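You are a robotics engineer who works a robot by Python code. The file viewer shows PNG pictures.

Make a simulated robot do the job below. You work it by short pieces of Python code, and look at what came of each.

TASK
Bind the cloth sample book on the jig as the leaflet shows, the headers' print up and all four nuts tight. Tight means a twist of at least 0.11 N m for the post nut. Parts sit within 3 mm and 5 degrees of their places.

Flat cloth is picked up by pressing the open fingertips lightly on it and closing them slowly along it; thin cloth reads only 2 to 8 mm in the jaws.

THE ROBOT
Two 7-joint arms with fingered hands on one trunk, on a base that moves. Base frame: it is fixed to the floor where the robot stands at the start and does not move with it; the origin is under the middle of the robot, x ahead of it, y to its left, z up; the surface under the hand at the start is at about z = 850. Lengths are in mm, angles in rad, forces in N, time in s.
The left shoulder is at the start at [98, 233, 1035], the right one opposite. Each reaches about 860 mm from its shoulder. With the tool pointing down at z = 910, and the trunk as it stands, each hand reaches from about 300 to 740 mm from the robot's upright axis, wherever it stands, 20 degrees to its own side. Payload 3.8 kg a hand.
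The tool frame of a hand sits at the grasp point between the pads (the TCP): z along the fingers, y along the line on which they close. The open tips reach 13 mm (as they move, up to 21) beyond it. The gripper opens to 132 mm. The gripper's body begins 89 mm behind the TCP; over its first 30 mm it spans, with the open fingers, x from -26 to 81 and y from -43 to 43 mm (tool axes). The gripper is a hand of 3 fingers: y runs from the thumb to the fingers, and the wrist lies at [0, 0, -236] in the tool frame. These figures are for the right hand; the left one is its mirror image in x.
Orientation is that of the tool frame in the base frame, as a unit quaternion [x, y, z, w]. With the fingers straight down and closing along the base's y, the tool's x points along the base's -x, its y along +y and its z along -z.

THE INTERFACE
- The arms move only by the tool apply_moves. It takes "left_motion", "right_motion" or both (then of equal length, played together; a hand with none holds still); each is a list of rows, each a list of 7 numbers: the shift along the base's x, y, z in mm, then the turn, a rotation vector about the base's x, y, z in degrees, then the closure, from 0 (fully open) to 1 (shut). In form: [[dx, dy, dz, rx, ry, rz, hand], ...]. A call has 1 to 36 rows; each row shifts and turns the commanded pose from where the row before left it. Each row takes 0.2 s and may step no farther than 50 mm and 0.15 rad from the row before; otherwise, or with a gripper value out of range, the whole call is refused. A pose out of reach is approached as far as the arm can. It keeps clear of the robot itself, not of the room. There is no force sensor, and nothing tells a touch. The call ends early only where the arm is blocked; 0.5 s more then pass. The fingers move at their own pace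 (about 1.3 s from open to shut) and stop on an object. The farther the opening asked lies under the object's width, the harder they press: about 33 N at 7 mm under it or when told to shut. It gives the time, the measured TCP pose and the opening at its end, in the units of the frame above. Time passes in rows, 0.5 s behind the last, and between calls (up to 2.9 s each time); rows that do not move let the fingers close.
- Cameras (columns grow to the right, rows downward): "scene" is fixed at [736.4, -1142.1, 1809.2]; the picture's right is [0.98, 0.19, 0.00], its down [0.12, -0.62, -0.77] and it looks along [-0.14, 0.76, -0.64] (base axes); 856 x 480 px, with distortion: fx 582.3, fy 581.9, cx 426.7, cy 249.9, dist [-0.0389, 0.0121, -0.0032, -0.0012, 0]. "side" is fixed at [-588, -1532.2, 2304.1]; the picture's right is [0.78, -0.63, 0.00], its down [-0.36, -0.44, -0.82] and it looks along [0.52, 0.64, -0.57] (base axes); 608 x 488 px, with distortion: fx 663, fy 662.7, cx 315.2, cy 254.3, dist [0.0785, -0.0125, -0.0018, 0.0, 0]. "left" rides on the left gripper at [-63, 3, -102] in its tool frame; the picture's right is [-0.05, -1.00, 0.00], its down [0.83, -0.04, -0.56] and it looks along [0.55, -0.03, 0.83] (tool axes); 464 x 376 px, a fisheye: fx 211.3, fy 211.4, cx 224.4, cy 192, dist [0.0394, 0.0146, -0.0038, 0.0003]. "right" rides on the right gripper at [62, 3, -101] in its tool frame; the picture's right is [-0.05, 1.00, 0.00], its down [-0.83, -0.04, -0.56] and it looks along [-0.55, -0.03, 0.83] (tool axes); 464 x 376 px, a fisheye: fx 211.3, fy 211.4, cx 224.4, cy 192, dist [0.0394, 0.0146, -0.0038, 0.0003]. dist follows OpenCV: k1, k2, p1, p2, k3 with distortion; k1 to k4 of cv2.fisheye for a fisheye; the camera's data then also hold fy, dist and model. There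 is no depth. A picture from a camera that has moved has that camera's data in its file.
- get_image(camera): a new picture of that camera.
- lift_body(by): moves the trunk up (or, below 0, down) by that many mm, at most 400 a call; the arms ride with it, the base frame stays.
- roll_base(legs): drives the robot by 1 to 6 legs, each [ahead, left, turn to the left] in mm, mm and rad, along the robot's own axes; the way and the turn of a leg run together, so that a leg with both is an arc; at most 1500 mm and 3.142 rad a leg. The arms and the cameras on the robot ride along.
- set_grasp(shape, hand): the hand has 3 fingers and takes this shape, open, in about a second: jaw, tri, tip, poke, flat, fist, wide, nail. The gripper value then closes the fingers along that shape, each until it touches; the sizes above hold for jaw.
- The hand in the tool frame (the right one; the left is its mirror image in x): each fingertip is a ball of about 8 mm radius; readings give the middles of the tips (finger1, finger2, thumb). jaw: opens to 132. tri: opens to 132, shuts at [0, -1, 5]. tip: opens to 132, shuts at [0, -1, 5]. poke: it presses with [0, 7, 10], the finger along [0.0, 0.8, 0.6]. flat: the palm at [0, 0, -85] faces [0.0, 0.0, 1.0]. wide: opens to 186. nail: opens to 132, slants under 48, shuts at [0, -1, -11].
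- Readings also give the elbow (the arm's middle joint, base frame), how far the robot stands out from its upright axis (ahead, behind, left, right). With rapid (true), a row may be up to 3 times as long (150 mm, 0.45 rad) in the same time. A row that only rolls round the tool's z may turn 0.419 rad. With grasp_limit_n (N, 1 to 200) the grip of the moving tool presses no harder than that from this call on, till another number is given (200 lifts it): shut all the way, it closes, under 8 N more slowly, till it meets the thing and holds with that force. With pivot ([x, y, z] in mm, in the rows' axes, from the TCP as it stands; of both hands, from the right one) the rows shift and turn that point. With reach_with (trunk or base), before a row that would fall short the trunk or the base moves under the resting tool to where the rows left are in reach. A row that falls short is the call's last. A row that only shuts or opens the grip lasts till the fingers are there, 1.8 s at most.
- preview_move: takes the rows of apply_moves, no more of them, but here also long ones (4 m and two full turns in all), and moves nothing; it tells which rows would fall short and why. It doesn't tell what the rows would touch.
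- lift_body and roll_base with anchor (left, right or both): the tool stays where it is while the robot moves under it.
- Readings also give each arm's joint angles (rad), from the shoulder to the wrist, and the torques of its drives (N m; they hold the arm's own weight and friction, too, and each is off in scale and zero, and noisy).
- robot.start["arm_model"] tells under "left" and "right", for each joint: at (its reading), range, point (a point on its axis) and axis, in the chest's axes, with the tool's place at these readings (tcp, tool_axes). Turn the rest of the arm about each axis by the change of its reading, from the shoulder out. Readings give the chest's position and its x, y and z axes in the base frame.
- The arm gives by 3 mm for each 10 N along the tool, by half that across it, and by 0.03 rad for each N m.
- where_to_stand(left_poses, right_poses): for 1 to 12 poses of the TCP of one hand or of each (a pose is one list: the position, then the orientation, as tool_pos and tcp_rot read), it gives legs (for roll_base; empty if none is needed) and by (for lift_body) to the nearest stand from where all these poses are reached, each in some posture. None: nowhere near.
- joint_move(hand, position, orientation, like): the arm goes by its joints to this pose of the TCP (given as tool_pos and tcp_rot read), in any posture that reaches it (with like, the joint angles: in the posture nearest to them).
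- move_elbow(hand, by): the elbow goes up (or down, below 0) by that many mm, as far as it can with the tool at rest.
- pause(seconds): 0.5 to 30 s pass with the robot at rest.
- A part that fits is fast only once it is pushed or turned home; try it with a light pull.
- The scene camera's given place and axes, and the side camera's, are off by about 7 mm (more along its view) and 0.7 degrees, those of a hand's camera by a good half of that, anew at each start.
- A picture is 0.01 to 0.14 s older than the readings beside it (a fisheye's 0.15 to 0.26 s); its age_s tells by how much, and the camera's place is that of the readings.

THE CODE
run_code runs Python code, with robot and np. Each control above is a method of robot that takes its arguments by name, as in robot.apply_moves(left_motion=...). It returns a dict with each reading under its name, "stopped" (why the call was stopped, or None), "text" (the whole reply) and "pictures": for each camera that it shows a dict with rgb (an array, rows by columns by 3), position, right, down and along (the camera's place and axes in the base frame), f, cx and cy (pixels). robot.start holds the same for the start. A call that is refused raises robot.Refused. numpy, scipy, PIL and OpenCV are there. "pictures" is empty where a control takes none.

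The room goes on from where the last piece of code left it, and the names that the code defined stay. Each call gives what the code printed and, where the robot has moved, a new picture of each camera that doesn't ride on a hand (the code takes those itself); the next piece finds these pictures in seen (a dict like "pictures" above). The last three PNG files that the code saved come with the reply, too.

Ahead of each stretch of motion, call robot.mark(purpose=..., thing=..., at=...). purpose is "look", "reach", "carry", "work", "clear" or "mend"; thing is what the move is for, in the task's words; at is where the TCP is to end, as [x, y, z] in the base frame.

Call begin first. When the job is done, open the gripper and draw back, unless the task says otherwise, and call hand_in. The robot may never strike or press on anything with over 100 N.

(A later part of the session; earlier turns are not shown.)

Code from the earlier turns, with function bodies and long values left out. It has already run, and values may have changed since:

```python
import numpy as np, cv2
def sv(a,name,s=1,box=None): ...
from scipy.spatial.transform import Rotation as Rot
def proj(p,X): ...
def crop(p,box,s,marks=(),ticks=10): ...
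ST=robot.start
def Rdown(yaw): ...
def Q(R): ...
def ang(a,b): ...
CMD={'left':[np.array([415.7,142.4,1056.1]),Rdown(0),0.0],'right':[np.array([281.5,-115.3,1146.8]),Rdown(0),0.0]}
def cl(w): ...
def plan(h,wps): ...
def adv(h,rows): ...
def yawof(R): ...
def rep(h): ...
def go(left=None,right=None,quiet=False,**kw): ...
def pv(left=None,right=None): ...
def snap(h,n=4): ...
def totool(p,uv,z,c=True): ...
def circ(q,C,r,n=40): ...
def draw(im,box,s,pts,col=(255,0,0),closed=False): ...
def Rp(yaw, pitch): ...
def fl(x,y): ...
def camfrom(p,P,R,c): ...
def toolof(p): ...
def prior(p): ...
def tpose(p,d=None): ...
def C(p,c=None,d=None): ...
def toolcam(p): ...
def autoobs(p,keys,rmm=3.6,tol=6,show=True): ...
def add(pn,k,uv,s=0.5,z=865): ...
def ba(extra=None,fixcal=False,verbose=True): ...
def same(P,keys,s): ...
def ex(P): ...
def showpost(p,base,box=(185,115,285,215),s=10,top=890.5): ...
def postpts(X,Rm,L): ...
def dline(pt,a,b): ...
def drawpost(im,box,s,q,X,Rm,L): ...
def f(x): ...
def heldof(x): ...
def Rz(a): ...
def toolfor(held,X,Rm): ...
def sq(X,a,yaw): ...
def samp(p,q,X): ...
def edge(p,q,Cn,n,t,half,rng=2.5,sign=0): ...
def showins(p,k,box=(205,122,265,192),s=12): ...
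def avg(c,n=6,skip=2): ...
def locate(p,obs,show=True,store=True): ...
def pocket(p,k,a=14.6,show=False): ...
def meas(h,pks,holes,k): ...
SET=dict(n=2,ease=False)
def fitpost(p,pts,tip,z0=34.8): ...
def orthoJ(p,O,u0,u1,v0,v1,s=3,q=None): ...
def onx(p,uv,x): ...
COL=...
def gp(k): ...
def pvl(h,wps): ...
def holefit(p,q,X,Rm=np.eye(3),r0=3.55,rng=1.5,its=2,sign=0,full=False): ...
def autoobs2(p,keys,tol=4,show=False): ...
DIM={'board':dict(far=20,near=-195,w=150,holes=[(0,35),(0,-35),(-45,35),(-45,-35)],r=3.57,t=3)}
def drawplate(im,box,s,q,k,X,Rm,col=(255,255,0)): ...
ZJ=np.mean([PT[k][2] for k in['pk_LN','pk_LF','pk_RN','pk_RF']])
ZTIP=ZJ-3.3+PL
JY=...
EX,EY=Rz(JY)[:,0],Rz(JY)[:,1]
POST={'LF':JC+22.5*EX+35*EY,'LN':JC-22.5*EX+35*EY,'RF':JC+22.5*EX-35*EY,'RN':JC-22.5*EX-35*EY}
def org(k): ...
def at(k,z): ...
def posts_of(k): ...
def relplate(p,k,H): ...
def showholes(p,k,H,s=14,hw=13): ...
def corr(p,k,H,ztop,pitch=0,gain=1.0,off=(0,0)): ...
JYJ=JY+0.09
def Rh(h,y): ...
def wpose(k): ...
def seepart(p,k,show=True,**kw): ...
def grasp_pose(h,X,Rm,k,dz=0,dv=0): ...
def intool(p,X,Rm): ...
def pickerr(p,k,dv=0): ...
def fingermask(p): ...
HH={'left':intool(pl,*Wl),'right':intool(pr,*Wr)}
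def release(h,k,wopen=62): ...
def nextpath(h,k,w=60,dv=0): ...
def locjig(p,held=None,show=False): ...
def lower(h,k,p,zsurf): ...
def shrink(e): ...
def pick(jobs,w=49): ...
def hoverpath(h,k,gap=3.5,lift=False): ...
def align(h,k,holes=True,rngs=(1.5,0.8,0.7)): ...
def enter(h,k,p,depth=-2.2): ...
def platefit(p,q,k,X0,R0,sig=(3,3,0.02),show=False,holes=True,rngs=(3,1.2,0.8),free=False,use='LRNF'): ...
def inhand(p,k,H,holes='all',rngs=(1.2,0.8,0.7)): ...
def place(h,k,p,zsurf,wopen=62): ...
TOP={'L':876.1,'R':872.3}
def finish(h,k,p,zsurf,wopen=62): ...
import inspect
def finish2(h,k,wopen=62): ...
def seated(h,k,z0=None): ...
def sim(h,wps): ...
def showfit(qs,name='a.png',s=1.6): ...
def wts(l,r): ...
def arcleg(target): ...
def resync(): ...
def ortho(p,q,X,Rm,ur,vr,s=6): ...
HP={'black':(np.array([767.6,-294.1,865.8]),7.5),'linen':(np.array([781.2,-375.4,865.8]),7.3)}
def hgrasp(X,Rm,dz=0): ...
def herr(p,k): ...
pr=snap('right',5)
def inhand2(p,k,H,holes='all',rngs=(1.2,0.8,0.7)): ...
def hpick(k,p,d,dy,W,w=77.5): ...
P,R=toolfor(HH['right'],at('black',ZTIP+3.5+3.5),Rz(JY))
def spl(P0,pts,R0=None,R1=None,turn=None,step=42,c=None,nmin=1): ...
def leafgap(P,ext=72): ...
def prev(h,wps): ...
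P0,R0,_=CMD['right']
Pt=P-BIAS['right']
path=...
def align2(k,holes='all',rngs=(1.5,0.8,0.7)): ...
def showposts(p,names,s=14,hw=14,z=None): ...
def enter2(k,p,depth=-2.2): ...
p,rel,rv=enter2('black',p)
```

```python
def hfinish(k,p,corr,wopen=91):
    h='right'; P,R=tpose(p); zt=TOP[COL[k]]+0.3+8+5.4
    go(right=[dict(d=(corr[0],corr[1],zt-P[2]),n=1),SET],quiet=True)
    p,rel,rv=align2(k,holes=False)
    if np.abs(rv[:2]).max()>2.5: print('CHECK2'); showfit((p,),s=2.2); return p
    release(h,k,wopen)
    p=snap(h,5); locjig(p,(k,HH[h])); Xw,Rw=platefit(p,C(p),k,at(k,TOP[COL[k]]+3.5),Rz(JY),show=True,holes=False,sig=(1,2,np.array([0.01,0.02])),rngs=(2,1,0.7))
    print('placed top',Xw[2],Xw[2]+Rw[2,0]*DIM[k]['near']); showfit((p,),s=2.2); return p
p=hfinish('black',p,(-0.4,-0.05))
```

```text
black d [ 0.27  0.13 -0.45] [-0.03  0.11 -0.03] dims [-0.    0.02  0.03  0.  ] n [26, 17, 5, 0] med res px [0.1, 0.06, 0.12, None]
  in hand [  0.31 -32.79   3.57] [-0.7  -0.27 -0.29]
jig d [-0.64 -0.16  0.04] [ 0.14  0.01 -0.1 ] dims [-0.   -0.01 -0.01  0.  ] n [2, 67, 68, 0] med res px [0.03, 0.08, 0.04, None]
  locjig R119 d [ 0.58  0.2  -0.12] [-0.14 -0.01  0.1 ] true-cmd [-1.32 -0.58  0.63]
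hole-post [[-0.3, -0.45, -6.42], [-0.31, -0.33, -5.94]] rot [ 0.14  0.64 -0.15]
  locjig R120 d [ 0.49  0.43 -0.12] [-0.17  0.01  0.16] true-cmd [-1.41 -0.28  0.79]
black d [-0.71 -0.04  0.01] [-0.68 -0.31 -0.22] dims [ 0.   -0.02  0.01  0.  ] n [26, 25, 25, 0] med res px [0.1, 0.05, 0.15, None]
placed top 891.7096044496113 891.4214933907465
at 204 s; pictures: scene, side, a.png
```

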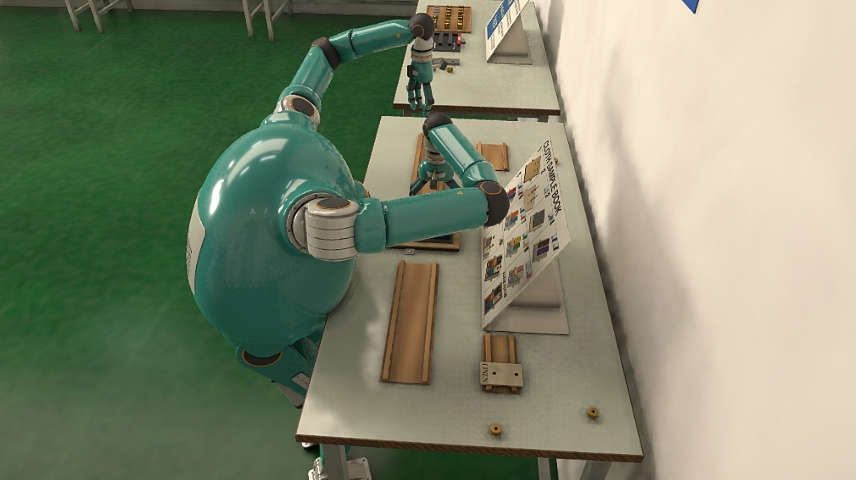

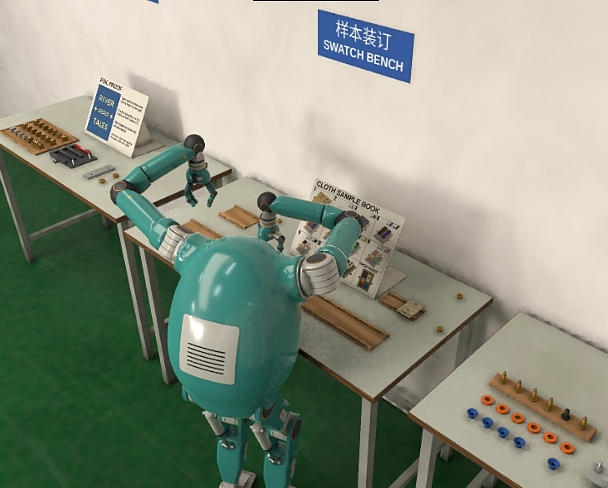

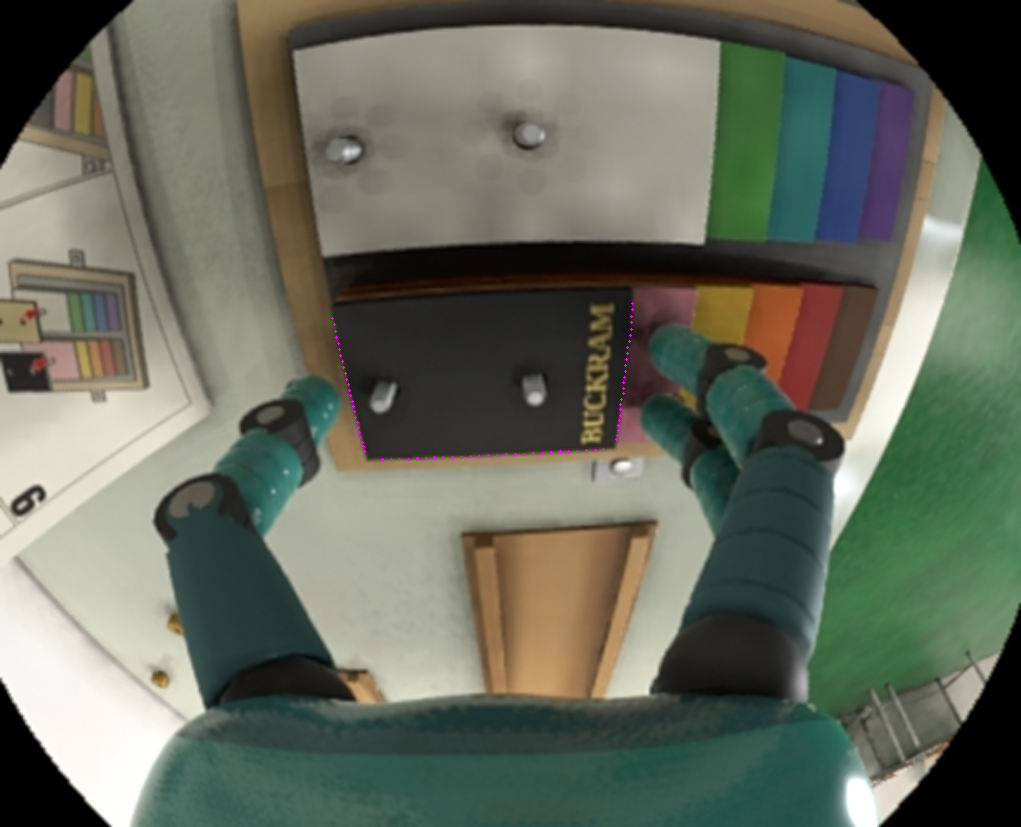

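```python
TOP['L']=891.6
X,Rm=platefit(pr,C(pr),'linen',HP['linen'][0]-[2.4,0.3,0],Rz(7.3),sig=(3,0.7,0.003),show=True,holes='all',rngs=(3,2,1.2,0.8)); print(X,np.degrees(np.arctan2(Rm[1,0],Rm[0,0])))
HP['linen']=(np.r_[X[:2],865.9],np.degrees(np.arctan2(Rm[1,0],Rm[0,0])))
Pg,Rg=hgrasp(HP['linen'][0],Rz(HP['linen'][1]),18)
P0,R0,c0=CMD['right']
path=[dict(d=(0,0,22),n=1)]+spl(P0+[0,0,22],[P0+[8,-20,38],[590,-20,952],[635,-140,968],[660,-240,972],[700,-335,950],Pg+[-6,5,16]],R0,Rg,c=(c0,cl(99)))+[dict(P=Pg,n=2),SET]
print([round(leafgap(x,78)) for x in sim('right',path)]); prev('right',path)
robot.mark(purpose='reach',thing='linen header',at=Pg.tolist())
go(right=path)
pr=snap('right',5); dr,yr,Wr=herr(pr,'linen'); showfit((pr,),s=2.2)
```

```text
linen d [-0.17  0.23  0.69] [-0.02 -0.02 -0.13] dims [-0.07  0.03  0.24 -0.04] n [26, 25, 23, 72] med res px [0.09, 0.04, 0.06, 0.08]
[ 778.63 -375.47  866.49] 7.167753598954406
[84, 86, 76, 65, 55, 49, 44, 39, 36, 33, 27, 16, 45, 75, 95, 98, 101, 101, 101]
19 rows: every row is in reach
right fingertips at the last pose, as now bent (base frame): [[696.0, -398.0, 882.0], [693.0, -374.0, 883.0], [802.0, -373.0, 883.0]]
right t 208.4 pos [ 746.  -380.2  885.6] err [-2.12 -0.89 -1.4 ] rot err [ 0.3   0.34 -0.52] yaw 96.6 w 98.0 tips [[11.8, 55.6, 6.3], [-11.7, 56.5, 5.5], [0.1, -58.2, 3.8]] q [1.147, 2.075, -1.136, 2.135, 1.81, -1.107, -2.346] tau [4.84, 9.3, 5.06, -1.18, -0.09, -0.05, 0.08] stop None
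linen d [ 0.31  0.58 -0.32] [-0.14  0.01  0.15] dims [-0.11 -0.02  0.2   0.06] n [26, 25, 25, 72] med res px [0.1, 0.06, 0.13, 0.1]
linen to go [  2.13   0.48 -17.53] yaw 0.65
at 208 s; pictures: scene, side, a.png
```

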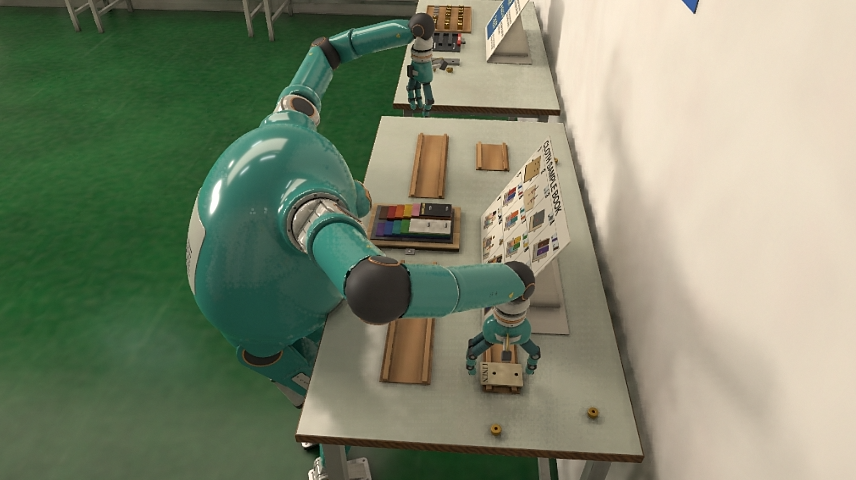

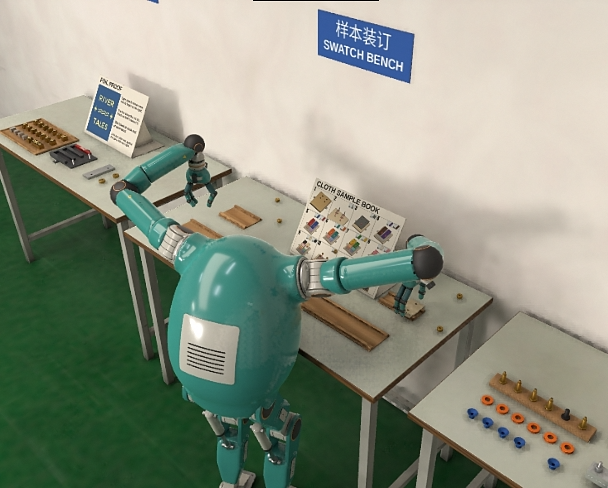

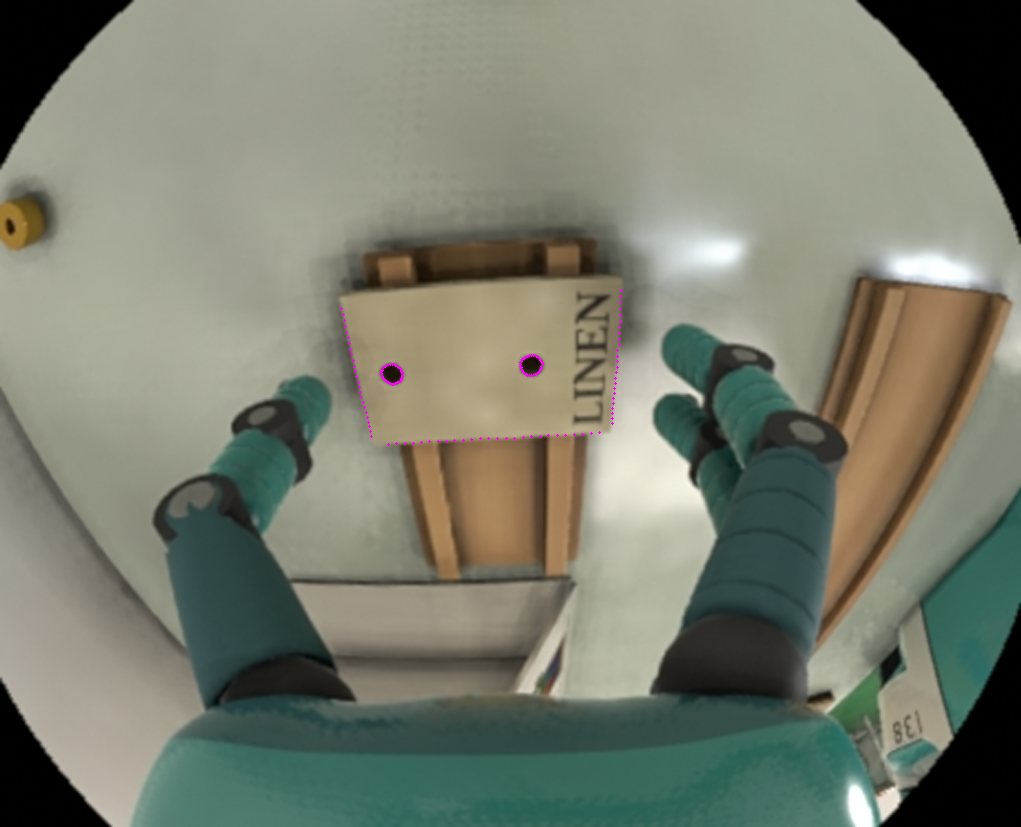

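```python
pp=hpick('linen',pr,dr-1.6*EX,yr,Wr)
P,R=toolfor(HH['right'],at('linen',ZTIP+3.3+3.0),Rz(JY)); Pt=P-np.array([-1.0,-0.5,0.8]); print(Pt,yawof(R))
P0,R0,_=CMD['right']
path=[dict(d=(0,0,10),n=2)]+spl(P0+[0,0,10],[P0+[-10,6,45],[690,-325,955],[657,-240,972],[633,-140,966],[585,-30,945],Pt+[7,-13,12]],R0,R)+[dict(P=Pt,n=2),SET]
print([round(leafgap(x)) for x in sim('right',path)]); prev('right',path)
if 76<ST['right_grip_width']<83:
    robot.mark(purpose='carry',thing='linen header to the right posts',at=Pt.tolist())
    r=go(right=path); print(ST['right_elbow'])
    p,rel,rv=align2('linen',rngs=(2.5,1.2,0.7)); showfit((p,),s=2.2); sv(showposts(p,['LF','LN']),'b.png')
```

```text
linen d [-0.27 -0.81  0.56] [-0.21  0.02  0.09] dims [ 0.02 -0.01  0.08  0.01] n [26, 16, 5, 72] med res px [0.12, 0.07, 0.1, 0.08]
  in hand [ -0.61 -33.17   3.51] [-0.5  -0.04  0.56]
right width 77.3 [[12.4, 44.6, 4.7], [-12.5, 46.0, 4.9], [-0.2, -52.4, 3.3]]
[529.77  49.68 910.35] 96.55930783554571
[101, 101, 92, 69, 38, 27, 37, 41, 43, 45, 50, 56, 64, 73, 85, 84, 83, 83, 83]
19 rows: every row is in reach
right fingertips at the last pose, as now bent (base frame): [[486.0, 32.0, 906.0], [482.0, 56.0, 906.0], [581.0, 55.0, 906.0]]
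right t 214.9 pos [527.7  49.1 911.5] err [-2.07 -0.58  1.15] rot err [ 0.3   0.27 -0.23] yaw 96.3 w 78.5 tips [[11.9, 46.1, 4.7], [-12.5, 46.0, 4.9], [-0.2, -52.4, 3.3]] q [1.742, 0.588, -1.143, 1.997, 1.52, -1.688, -0.963] tau [13.88, 3.33, 6.32, 0.75, -0.05, 0.0, 0.02] stop None
[702.7, -196.3, 1109.5]
linen d [-0.24 -0.09 -0.03] [-0.08 -0.38 -0.2 ] dims [-0.07  0.04  0.2  -0.04] n [26, 16, 5, 71] med res px [0.12, 0.11, 0.05, 0.13]
  in hand [ -0.85 -33.26   3.48] [-0.11  0.03  0.76]
jig d [ 1.18 -2.6   1.23] [ 0.16 -0.07 -0.2 ] dims [-0.    0.04  0.06  0.  ] n [15, 70, 54, 0] med res px [0.3, 0.31, 0.06, None]
  locjig R123 d [-0.99  2.62 -1.09] [-0.16  0.07  0.2 ] true-cmd [-2.29  1.35 -0.68]
hole-post [[-1.27, 2.12, 1.68], [-1.25, 2.0, 1.98]] rot [0.57 0.45 0.16]
at 215 s; pictures: scene, side, a.png, b.png
```

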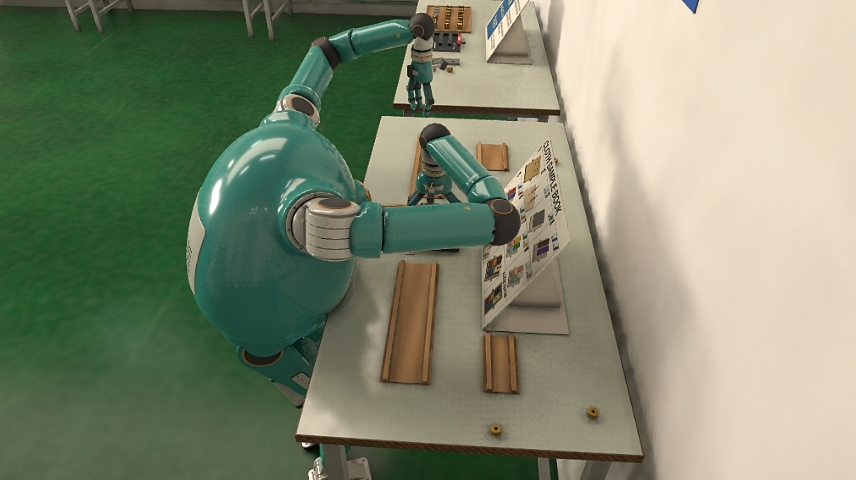

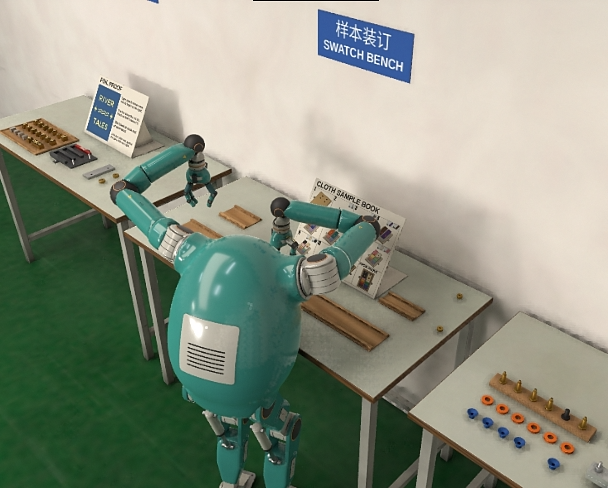

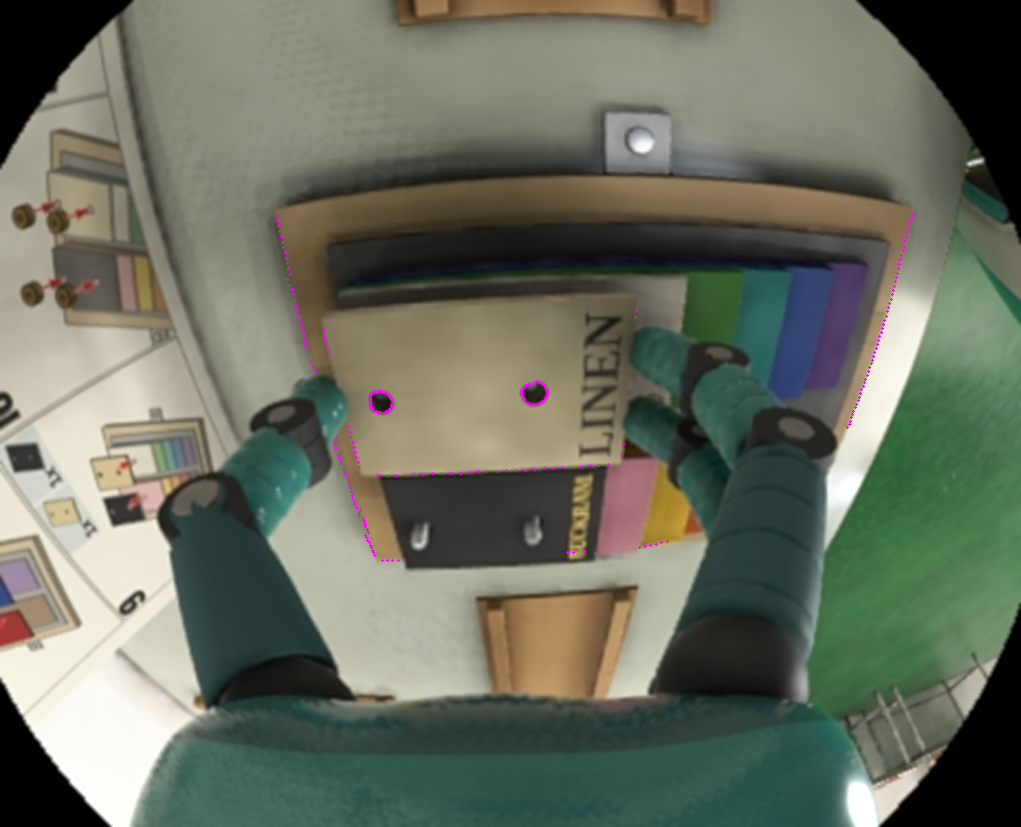

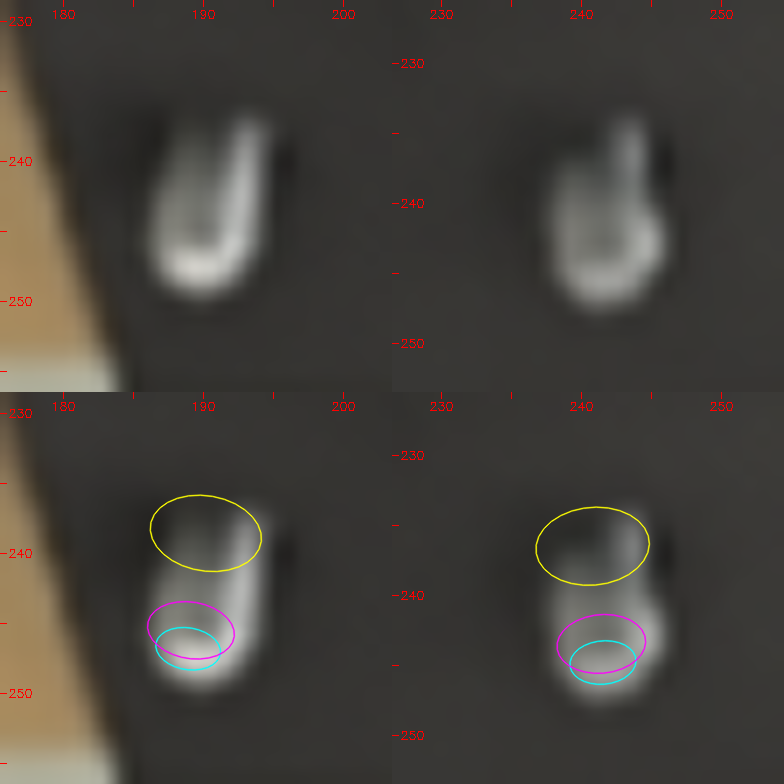

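```python
src=inspect.getsource(platefit).replace("def platefit(","def platefit2(").replace("use='LRNF'):","use='LRNF',graze=3):").replace("D['w']/2+3 and tag in use","D['w']/2+graze and tag in use")
exec(src)
def stackmask(p,q):
    m=np.zeros(p['rgb'].shape[:2],np.uint8)
    for col,names in(('L',['brown','red','orange','yellow','pink','black']),('R',['purple','blue','teal','green','white','linen'])):
        for i,k in enumerate(names):
            D=DIM[k]; t=np.linspace(0,1,12)[:,None]; e=3; z=868.3+3.95*(i+0.0)
            c=np.array([[D['far']+e,D['w']/2+e,0],[D['far']+e,-D['w']/2-e,0],[D['near']-e,-D['w']/2-e,0],[D['near']-e,D['w']/2+e,0]],float)
            X=np.r_[POST[col+'F'][:2],z+3.9]
            pts=np.vstack([proj(q,X+(c[j]*(1-t)+c[(j+1)%4]*t)@Rz(JY).T) for j in range(4)]); cv2.fillPoly(m,[np.round(pts).astype(np.int32)],1)
    return m
_fingermask0=fingermask
def fingermask(p):
    m=_fingermask0(p)
    if p.get('extramask') is not None: m=np.maximum(m,p['extramask'])
    return m
def locjig2(p,held=None,show=True,graze=14,use='LRNF',extra=None):
    p['maskheld']=held; p['d']=np.zeros(6); X0=at('board',ZJ); R0=Rz(JYJ); p['extramask']=stackmask(p,C(p))
    if extra is not None: p['extramask']=np.maximum(p['extramask'],extra)
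    X,Rm=platefit2(p,C(p),'jig',X0,R0,sig=(3,0.8,0.0015),holes=False,show=show,rngs=(3,1.5,1.0),graze=graze,use=use); p['maskheld']=None; p['extramask']=None
    P,R=tpose(p); T=R0@Rm.T; Pn=X0+T@(P-X); p['d']=np.r_[Pn-P,Rot.from_matrix(T).as_rotvec()]
    print('  locjig2',p['name'],'d',p['d'][:3],np.degrees(p['d'][3:]),'true-cmd',tpose(p)[0]-CMD[p['cam']][0])
locjig2(p,('linen',HH['right']),use='RNF'); rel,rv=relplate(p,'linen',HH['right'])
showfit((p,),s=2.2); sv(showposts(p,['LF','LN']),'b.png'); sv(showholes(p,'linen',HH['right']),'c.png')
```

```text
jig d [ 1.07 -0.95  1.15] [ 0.16  0.   -0.06] dims [0.   0.03 0.03 0.  ] n [80, 70, 53, 0] med res px [0.18, 0.34, 0.07, None]
  locjig2 R123 d [-1.04  1.05 -1.05] [-0.16 -0.    0.06] true-cmd [-2.34 -0.22 -0.64]
hole-post [[-1.3, 0.47, 1.76], [-1.29, 0.45, 2.01]] rot [0.57 0.38 0.01]
at 215 s; pictures: a.png, b.png, c.png
```

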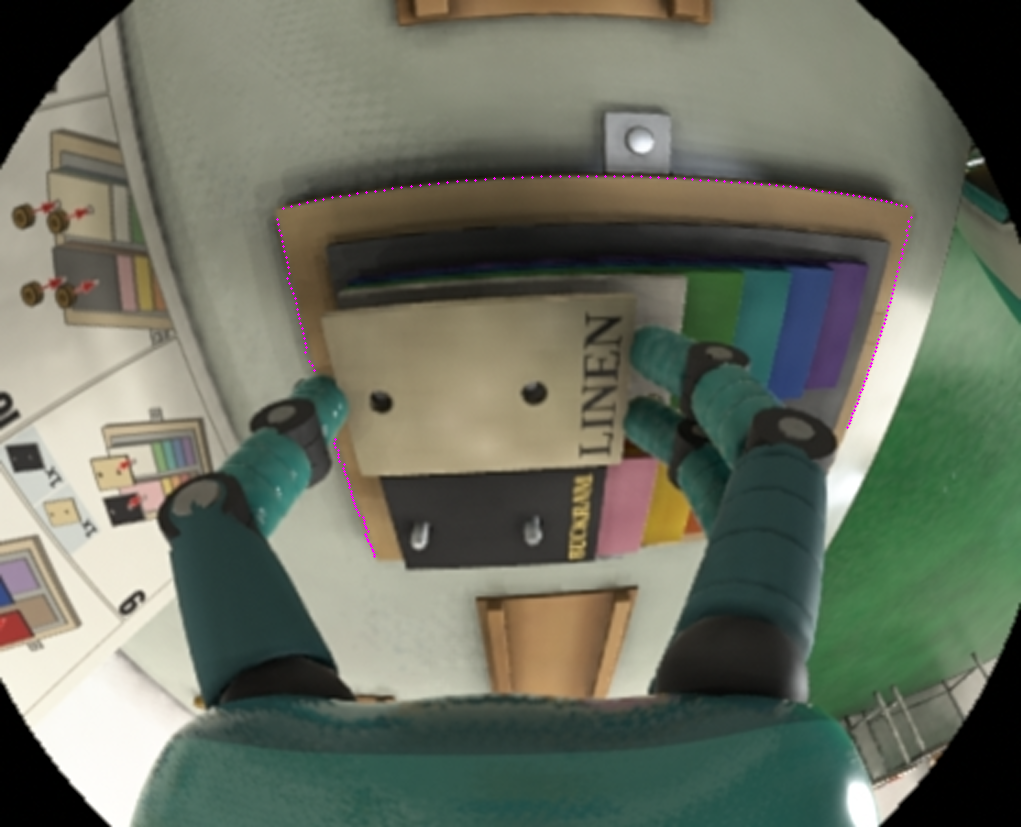

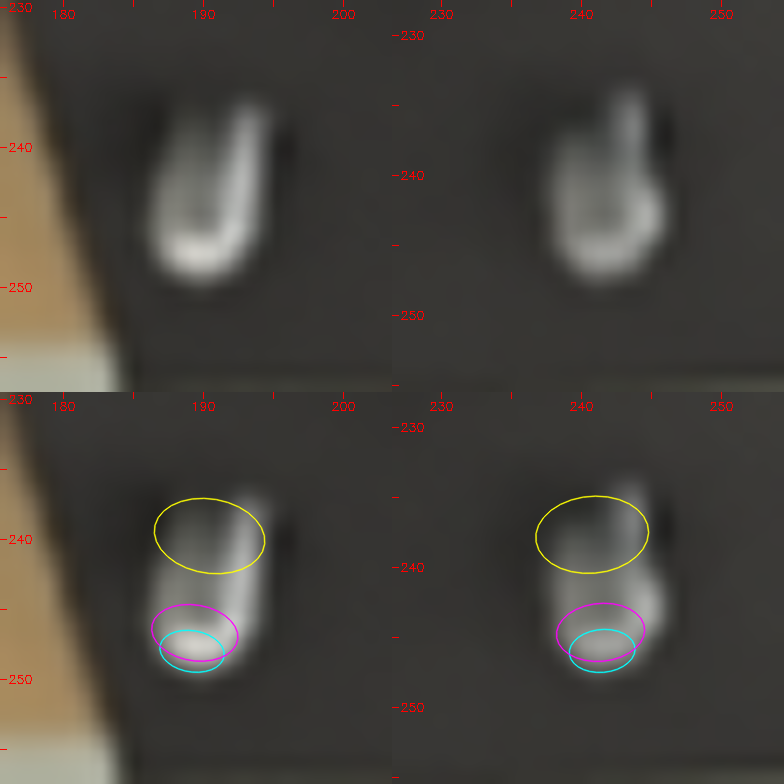

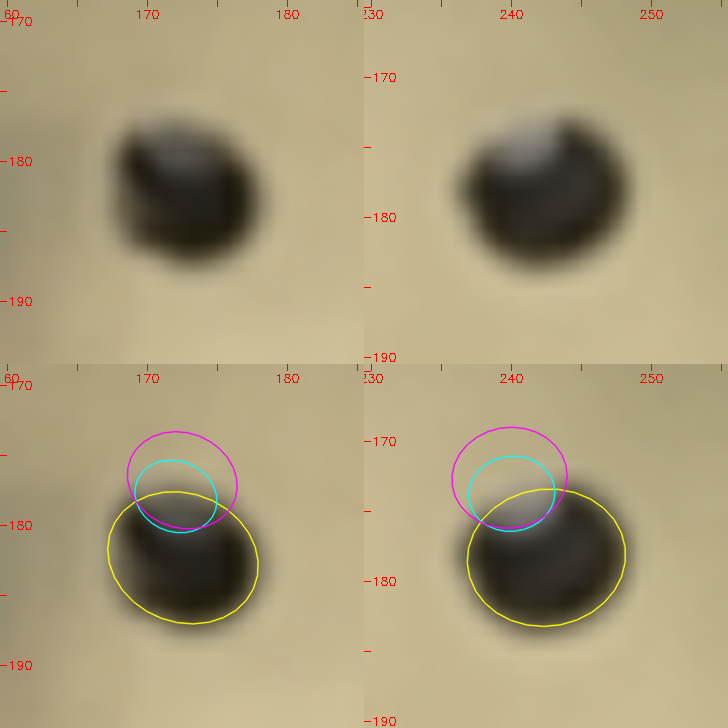

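```python
def align2(k,holes='all',rngs=(1.5,0.8,0.7)):
    h='right'; p=snap(h,5); HH[h]=inhand2(p,k,HH[h],holes,rngs); e1=p['edgepts']; locjig2(p,(k,HH[h]),use='RNF'); p['edgepts']=np.vstack([e1,p['edgepts']]); rel,rv=relplate(p,k,HH[h]); return p,rel,rv
go(right=[dict(d=(0.55,-0.15,0),n=1),dict(n=1),dict(d=(0,0,-4.3),n=2),SET],quiet=True)
p,rel,rv=align2('linen',holes=True,rngs=(1.0,0.7)); showfit((p,),s=2.2); sv(showholes(p,'linen',HH['right']),'b.png')
```

```text
linen d [0.07 0.28 0.22] [-0.1  -0.98 -0.21] dims [ 0.07  0.4   0.07 -0.14] n [26, 16, 5, 39] med res px [0.12, 0.13, 0.22, 0.12]
  in hand [ -0.78 -32.98   3.7 ] [0.86 0.13 0.97]
jig d [-0.13 -0.05  0.52] [ 0.05 -0.01 -0.07] dims [0. 0. 0. 0.] n [80, 68, 55, 0] med res px [0.18, 0.26, 0.06, None]
  locjig2 R124 d [ 0.2   0.05 -0.48] [-0.05  0.01  0.07] true-cmd [-0.86 -0.29 -0.  ]
hole-post [[0.44, 0.2, -2.13], [0.46, 0.04, -1.81]] rot [1.66 0.62 0.21]
at 216 s; pictures: scene, side, a.png, b.png
```

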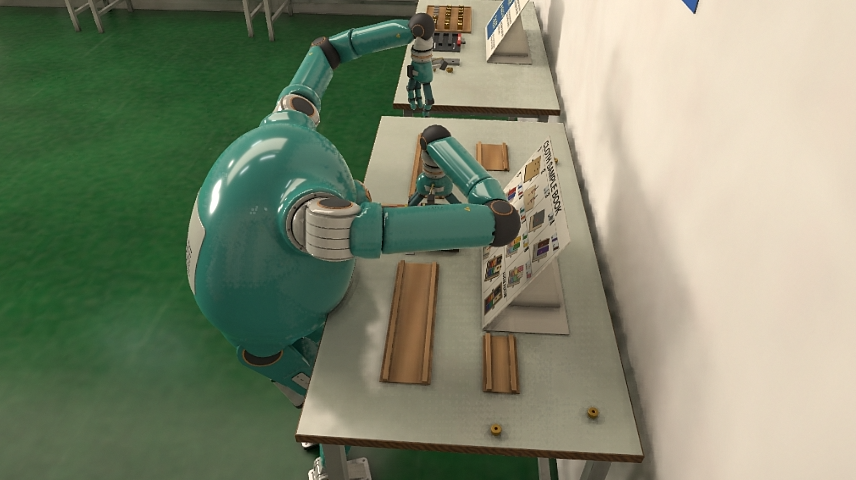

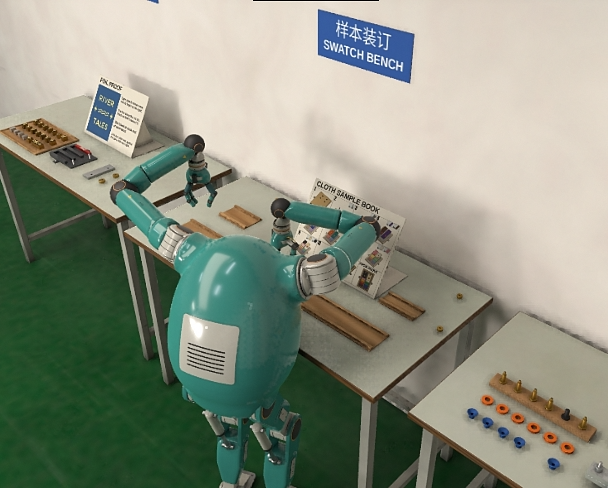

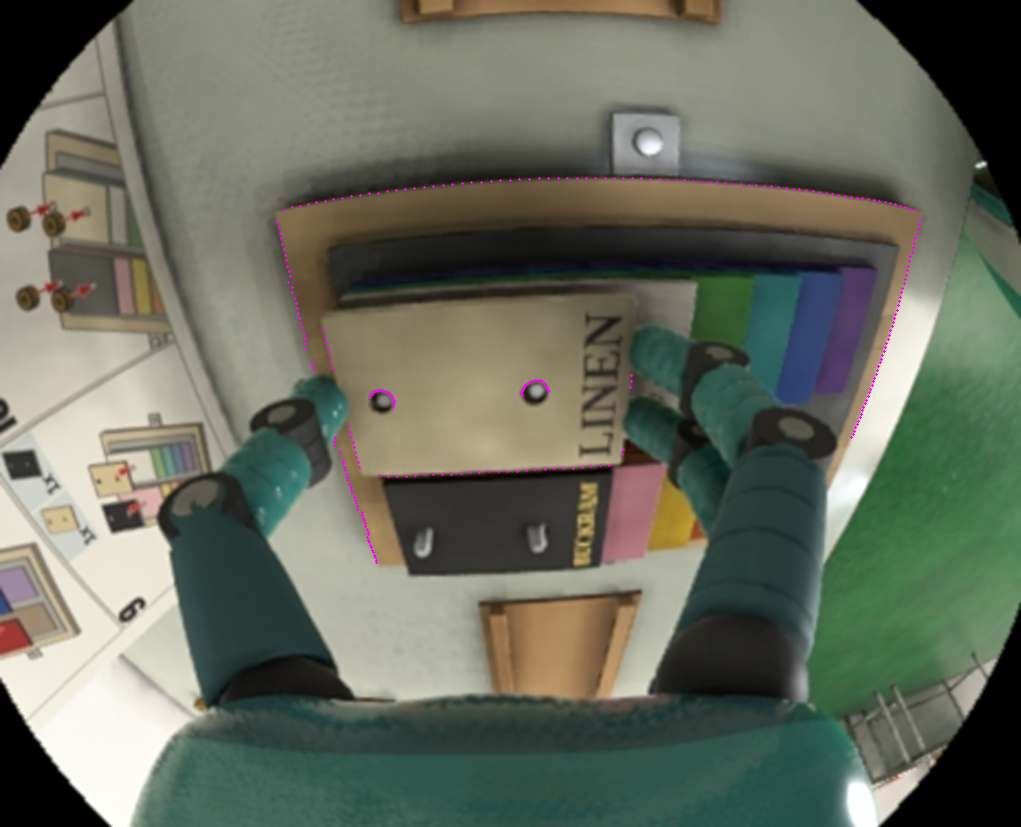

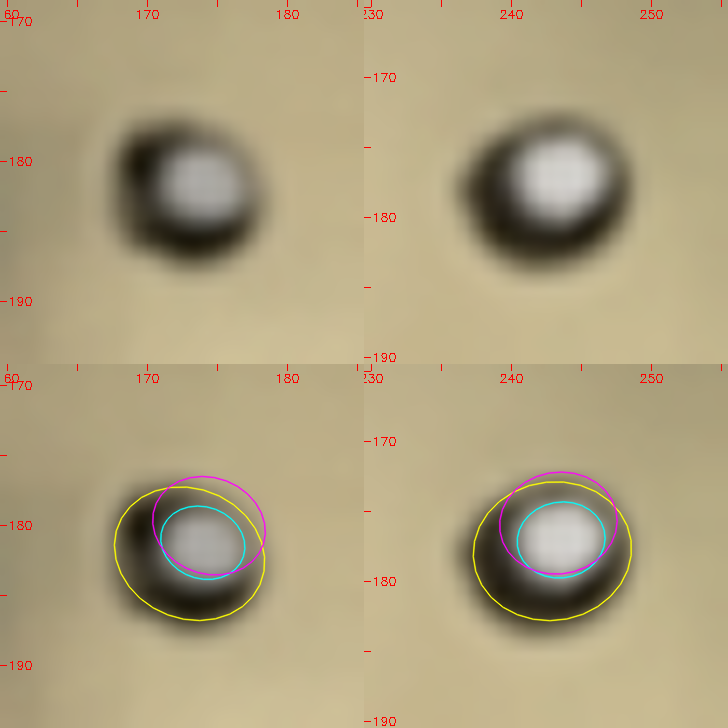

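```python
def hfinish(k,p,corr,wopen=91):
    h='right'; P,R=tpose(p); zt=TOP[COL[k]]+0.3+8+5.4
    go(right=[dict(d=(corr[0],corr[1],zt-P[2]),n=1),SET],quiet=True)
    p,rel,rv=align2(k,holes=False)
    if np.abs(rv[:2]).max()>3.2: print('CHECK2'); showfit((p,),s=2.2); return p
    release(h,k,wopen)
    p=snap(h,5); locjig2(p,(k,HH[h]),use='RNF'); Xw,Rw=platefit(p,C(p),k,at(k,TOP[COL[k]]+3.5),Rz(JY),show=True,holes=False,sig=(1,2,np.array([0.01,0.02])),rngs=(2,1,0.7))
    print('placed top',Xw[2],Xw[2]+Rw[2,0]*DIM[k]['near']); showfit((p,),s=2.2); return p
p=hfinish('linen',p,(-0.1,0.0))
```

```text
linen d [ 0.43 -0.2  -0.59] [-0.02  0.58  0.14] dims [-0.    0.03  0.03  0.  ] n [26, 17, 7, 0] med res px [0.13, 0.12, 0.09, None]
  in hand [ -0.35 -33.17   3.11] [0.29 0.15 0.84]
jig d [-0.47 -0.33  0.16] [ 0.13 -0.04 -0.1 ] dims [ 0.   -0.01 -0.01  0.  ] n [80, 65, 56, 0] med res px [0.19, 0.27, 0.06, None]
  locjig2 R125 d [ 0.56  0.38 -0.05] [-0.13  0.04  0.1 ] true-cmd [-0.79 -0.32 -0.06]
hole-post [[0.64, -0.26, -5.95], [0.66, -0.35, -5.46]] rot [0.96 0.75 0.12]
jig d [-0.06 -0.25  0.01] [ 0.05 -0.02 -0.03] dims [ 0.   -0.02 -0.03  0.  ] n [80, 71, 55, 0] med res px [0.15, 0.52, 0.05, None]
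  locjig2 R126 d [0.09 0.27 0.04] [-0.05  0.02  0.03] true-cmd [-1.17 -0.4   0.15]
linen d [ 0.1  -0.46  0.3 ] [ 0.33  0.08 -0.56] dims [-0.    0.02  0.03  0.  ] n [26, 25, 25, 0] med res px [0.11, 0.05, 0.08, None]
placed top 891.9018252196696 891.952419647906
at 218 s; pictures: scene, side, a.png
```

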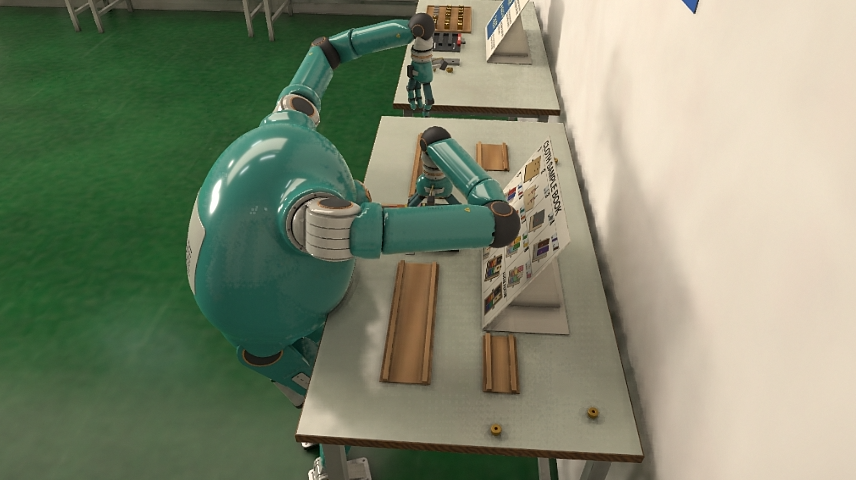

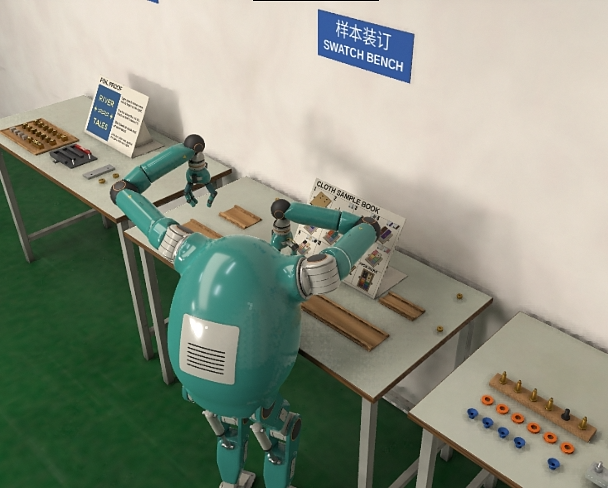

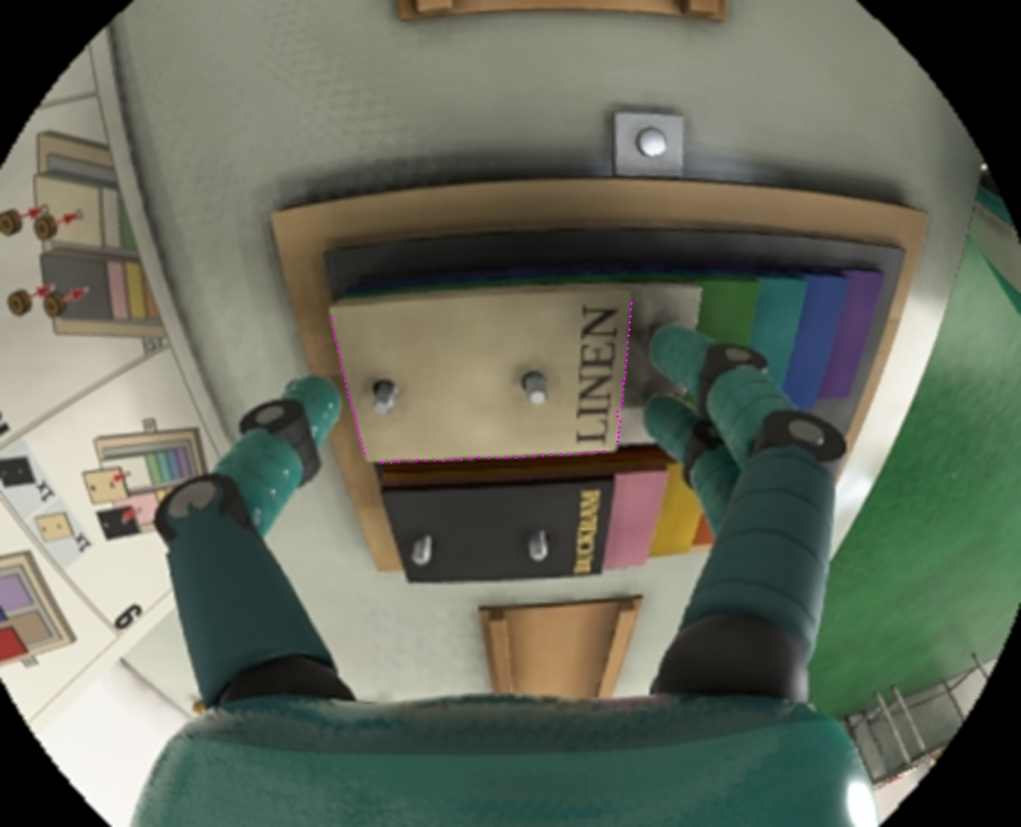

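```python
TOP['R']=891.8; TOP['L']=891.7
P0,R0,c0=CMD['right']
Pg=np.array([752.4,-508.8,884.])+[1.2,0.5,0.5]; Rg=Rdown(90)
path=[dict(d=(0,0,22),n=1)]+spl(P0+[0,0,22],[P0+[10,-20,38],[590,-35,950],[633,-140,968],[660,-250,972],[700,-380,950],Pg+[-7,14,16]],R0,Rg,c=(c0,cl(36)))+[dict(P=Pg,n=2),SET]
print([round(leafgap(x,75)) for x in sim('right',path)]); prev('right',path)
robot.mark(purpose='reach',thing='post nut',at=Pg.tolist())
go(right=path)
pn=snap('right',8); sv(pn['rgb'],'a.png',2.2)
c=proj(C(pn),np.array([752.4,-508.8,856]))[0].round().astype(int); sv(crop(pn,(c[0]-35,c[1]-35,c[0]+35,c[1]+35),13,ticks=5),'b.png')
```

```text
[87, 86, 69, 56, 50, 45, 41, 39, 36, 30, 28, 68, 106, 144, 180, 215, 222, 230, 230, 230]
20 rows: every row is in reach
right fingertips at the last pose, as now bent (base frame): [[700.0, -520.0, 880.0], [700.0, -496.0, 880.0], [808.0, -509.0, 881.0]]
right t 222.4 pos [ 754.6 -508.4  885.8] err [ 1.  -0.1  1.3] rot err [ 0.49  0.16 -0.32] yaw 89.7 w 36.3 tips [[11.6, 24.6, 5.1], [-12.1, 24.8, 3.9], [0.2, -27.3, 3.8]] q [1.15, 2.251, -1.408, 1.937, 1.991, -0.97, -2.723] tau [2.0, 9.78, 4.8, -1.95, -0.12, -0.03, 0.08] stop None
at 222 s; pictures: scene, side, a.png, b.png
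```

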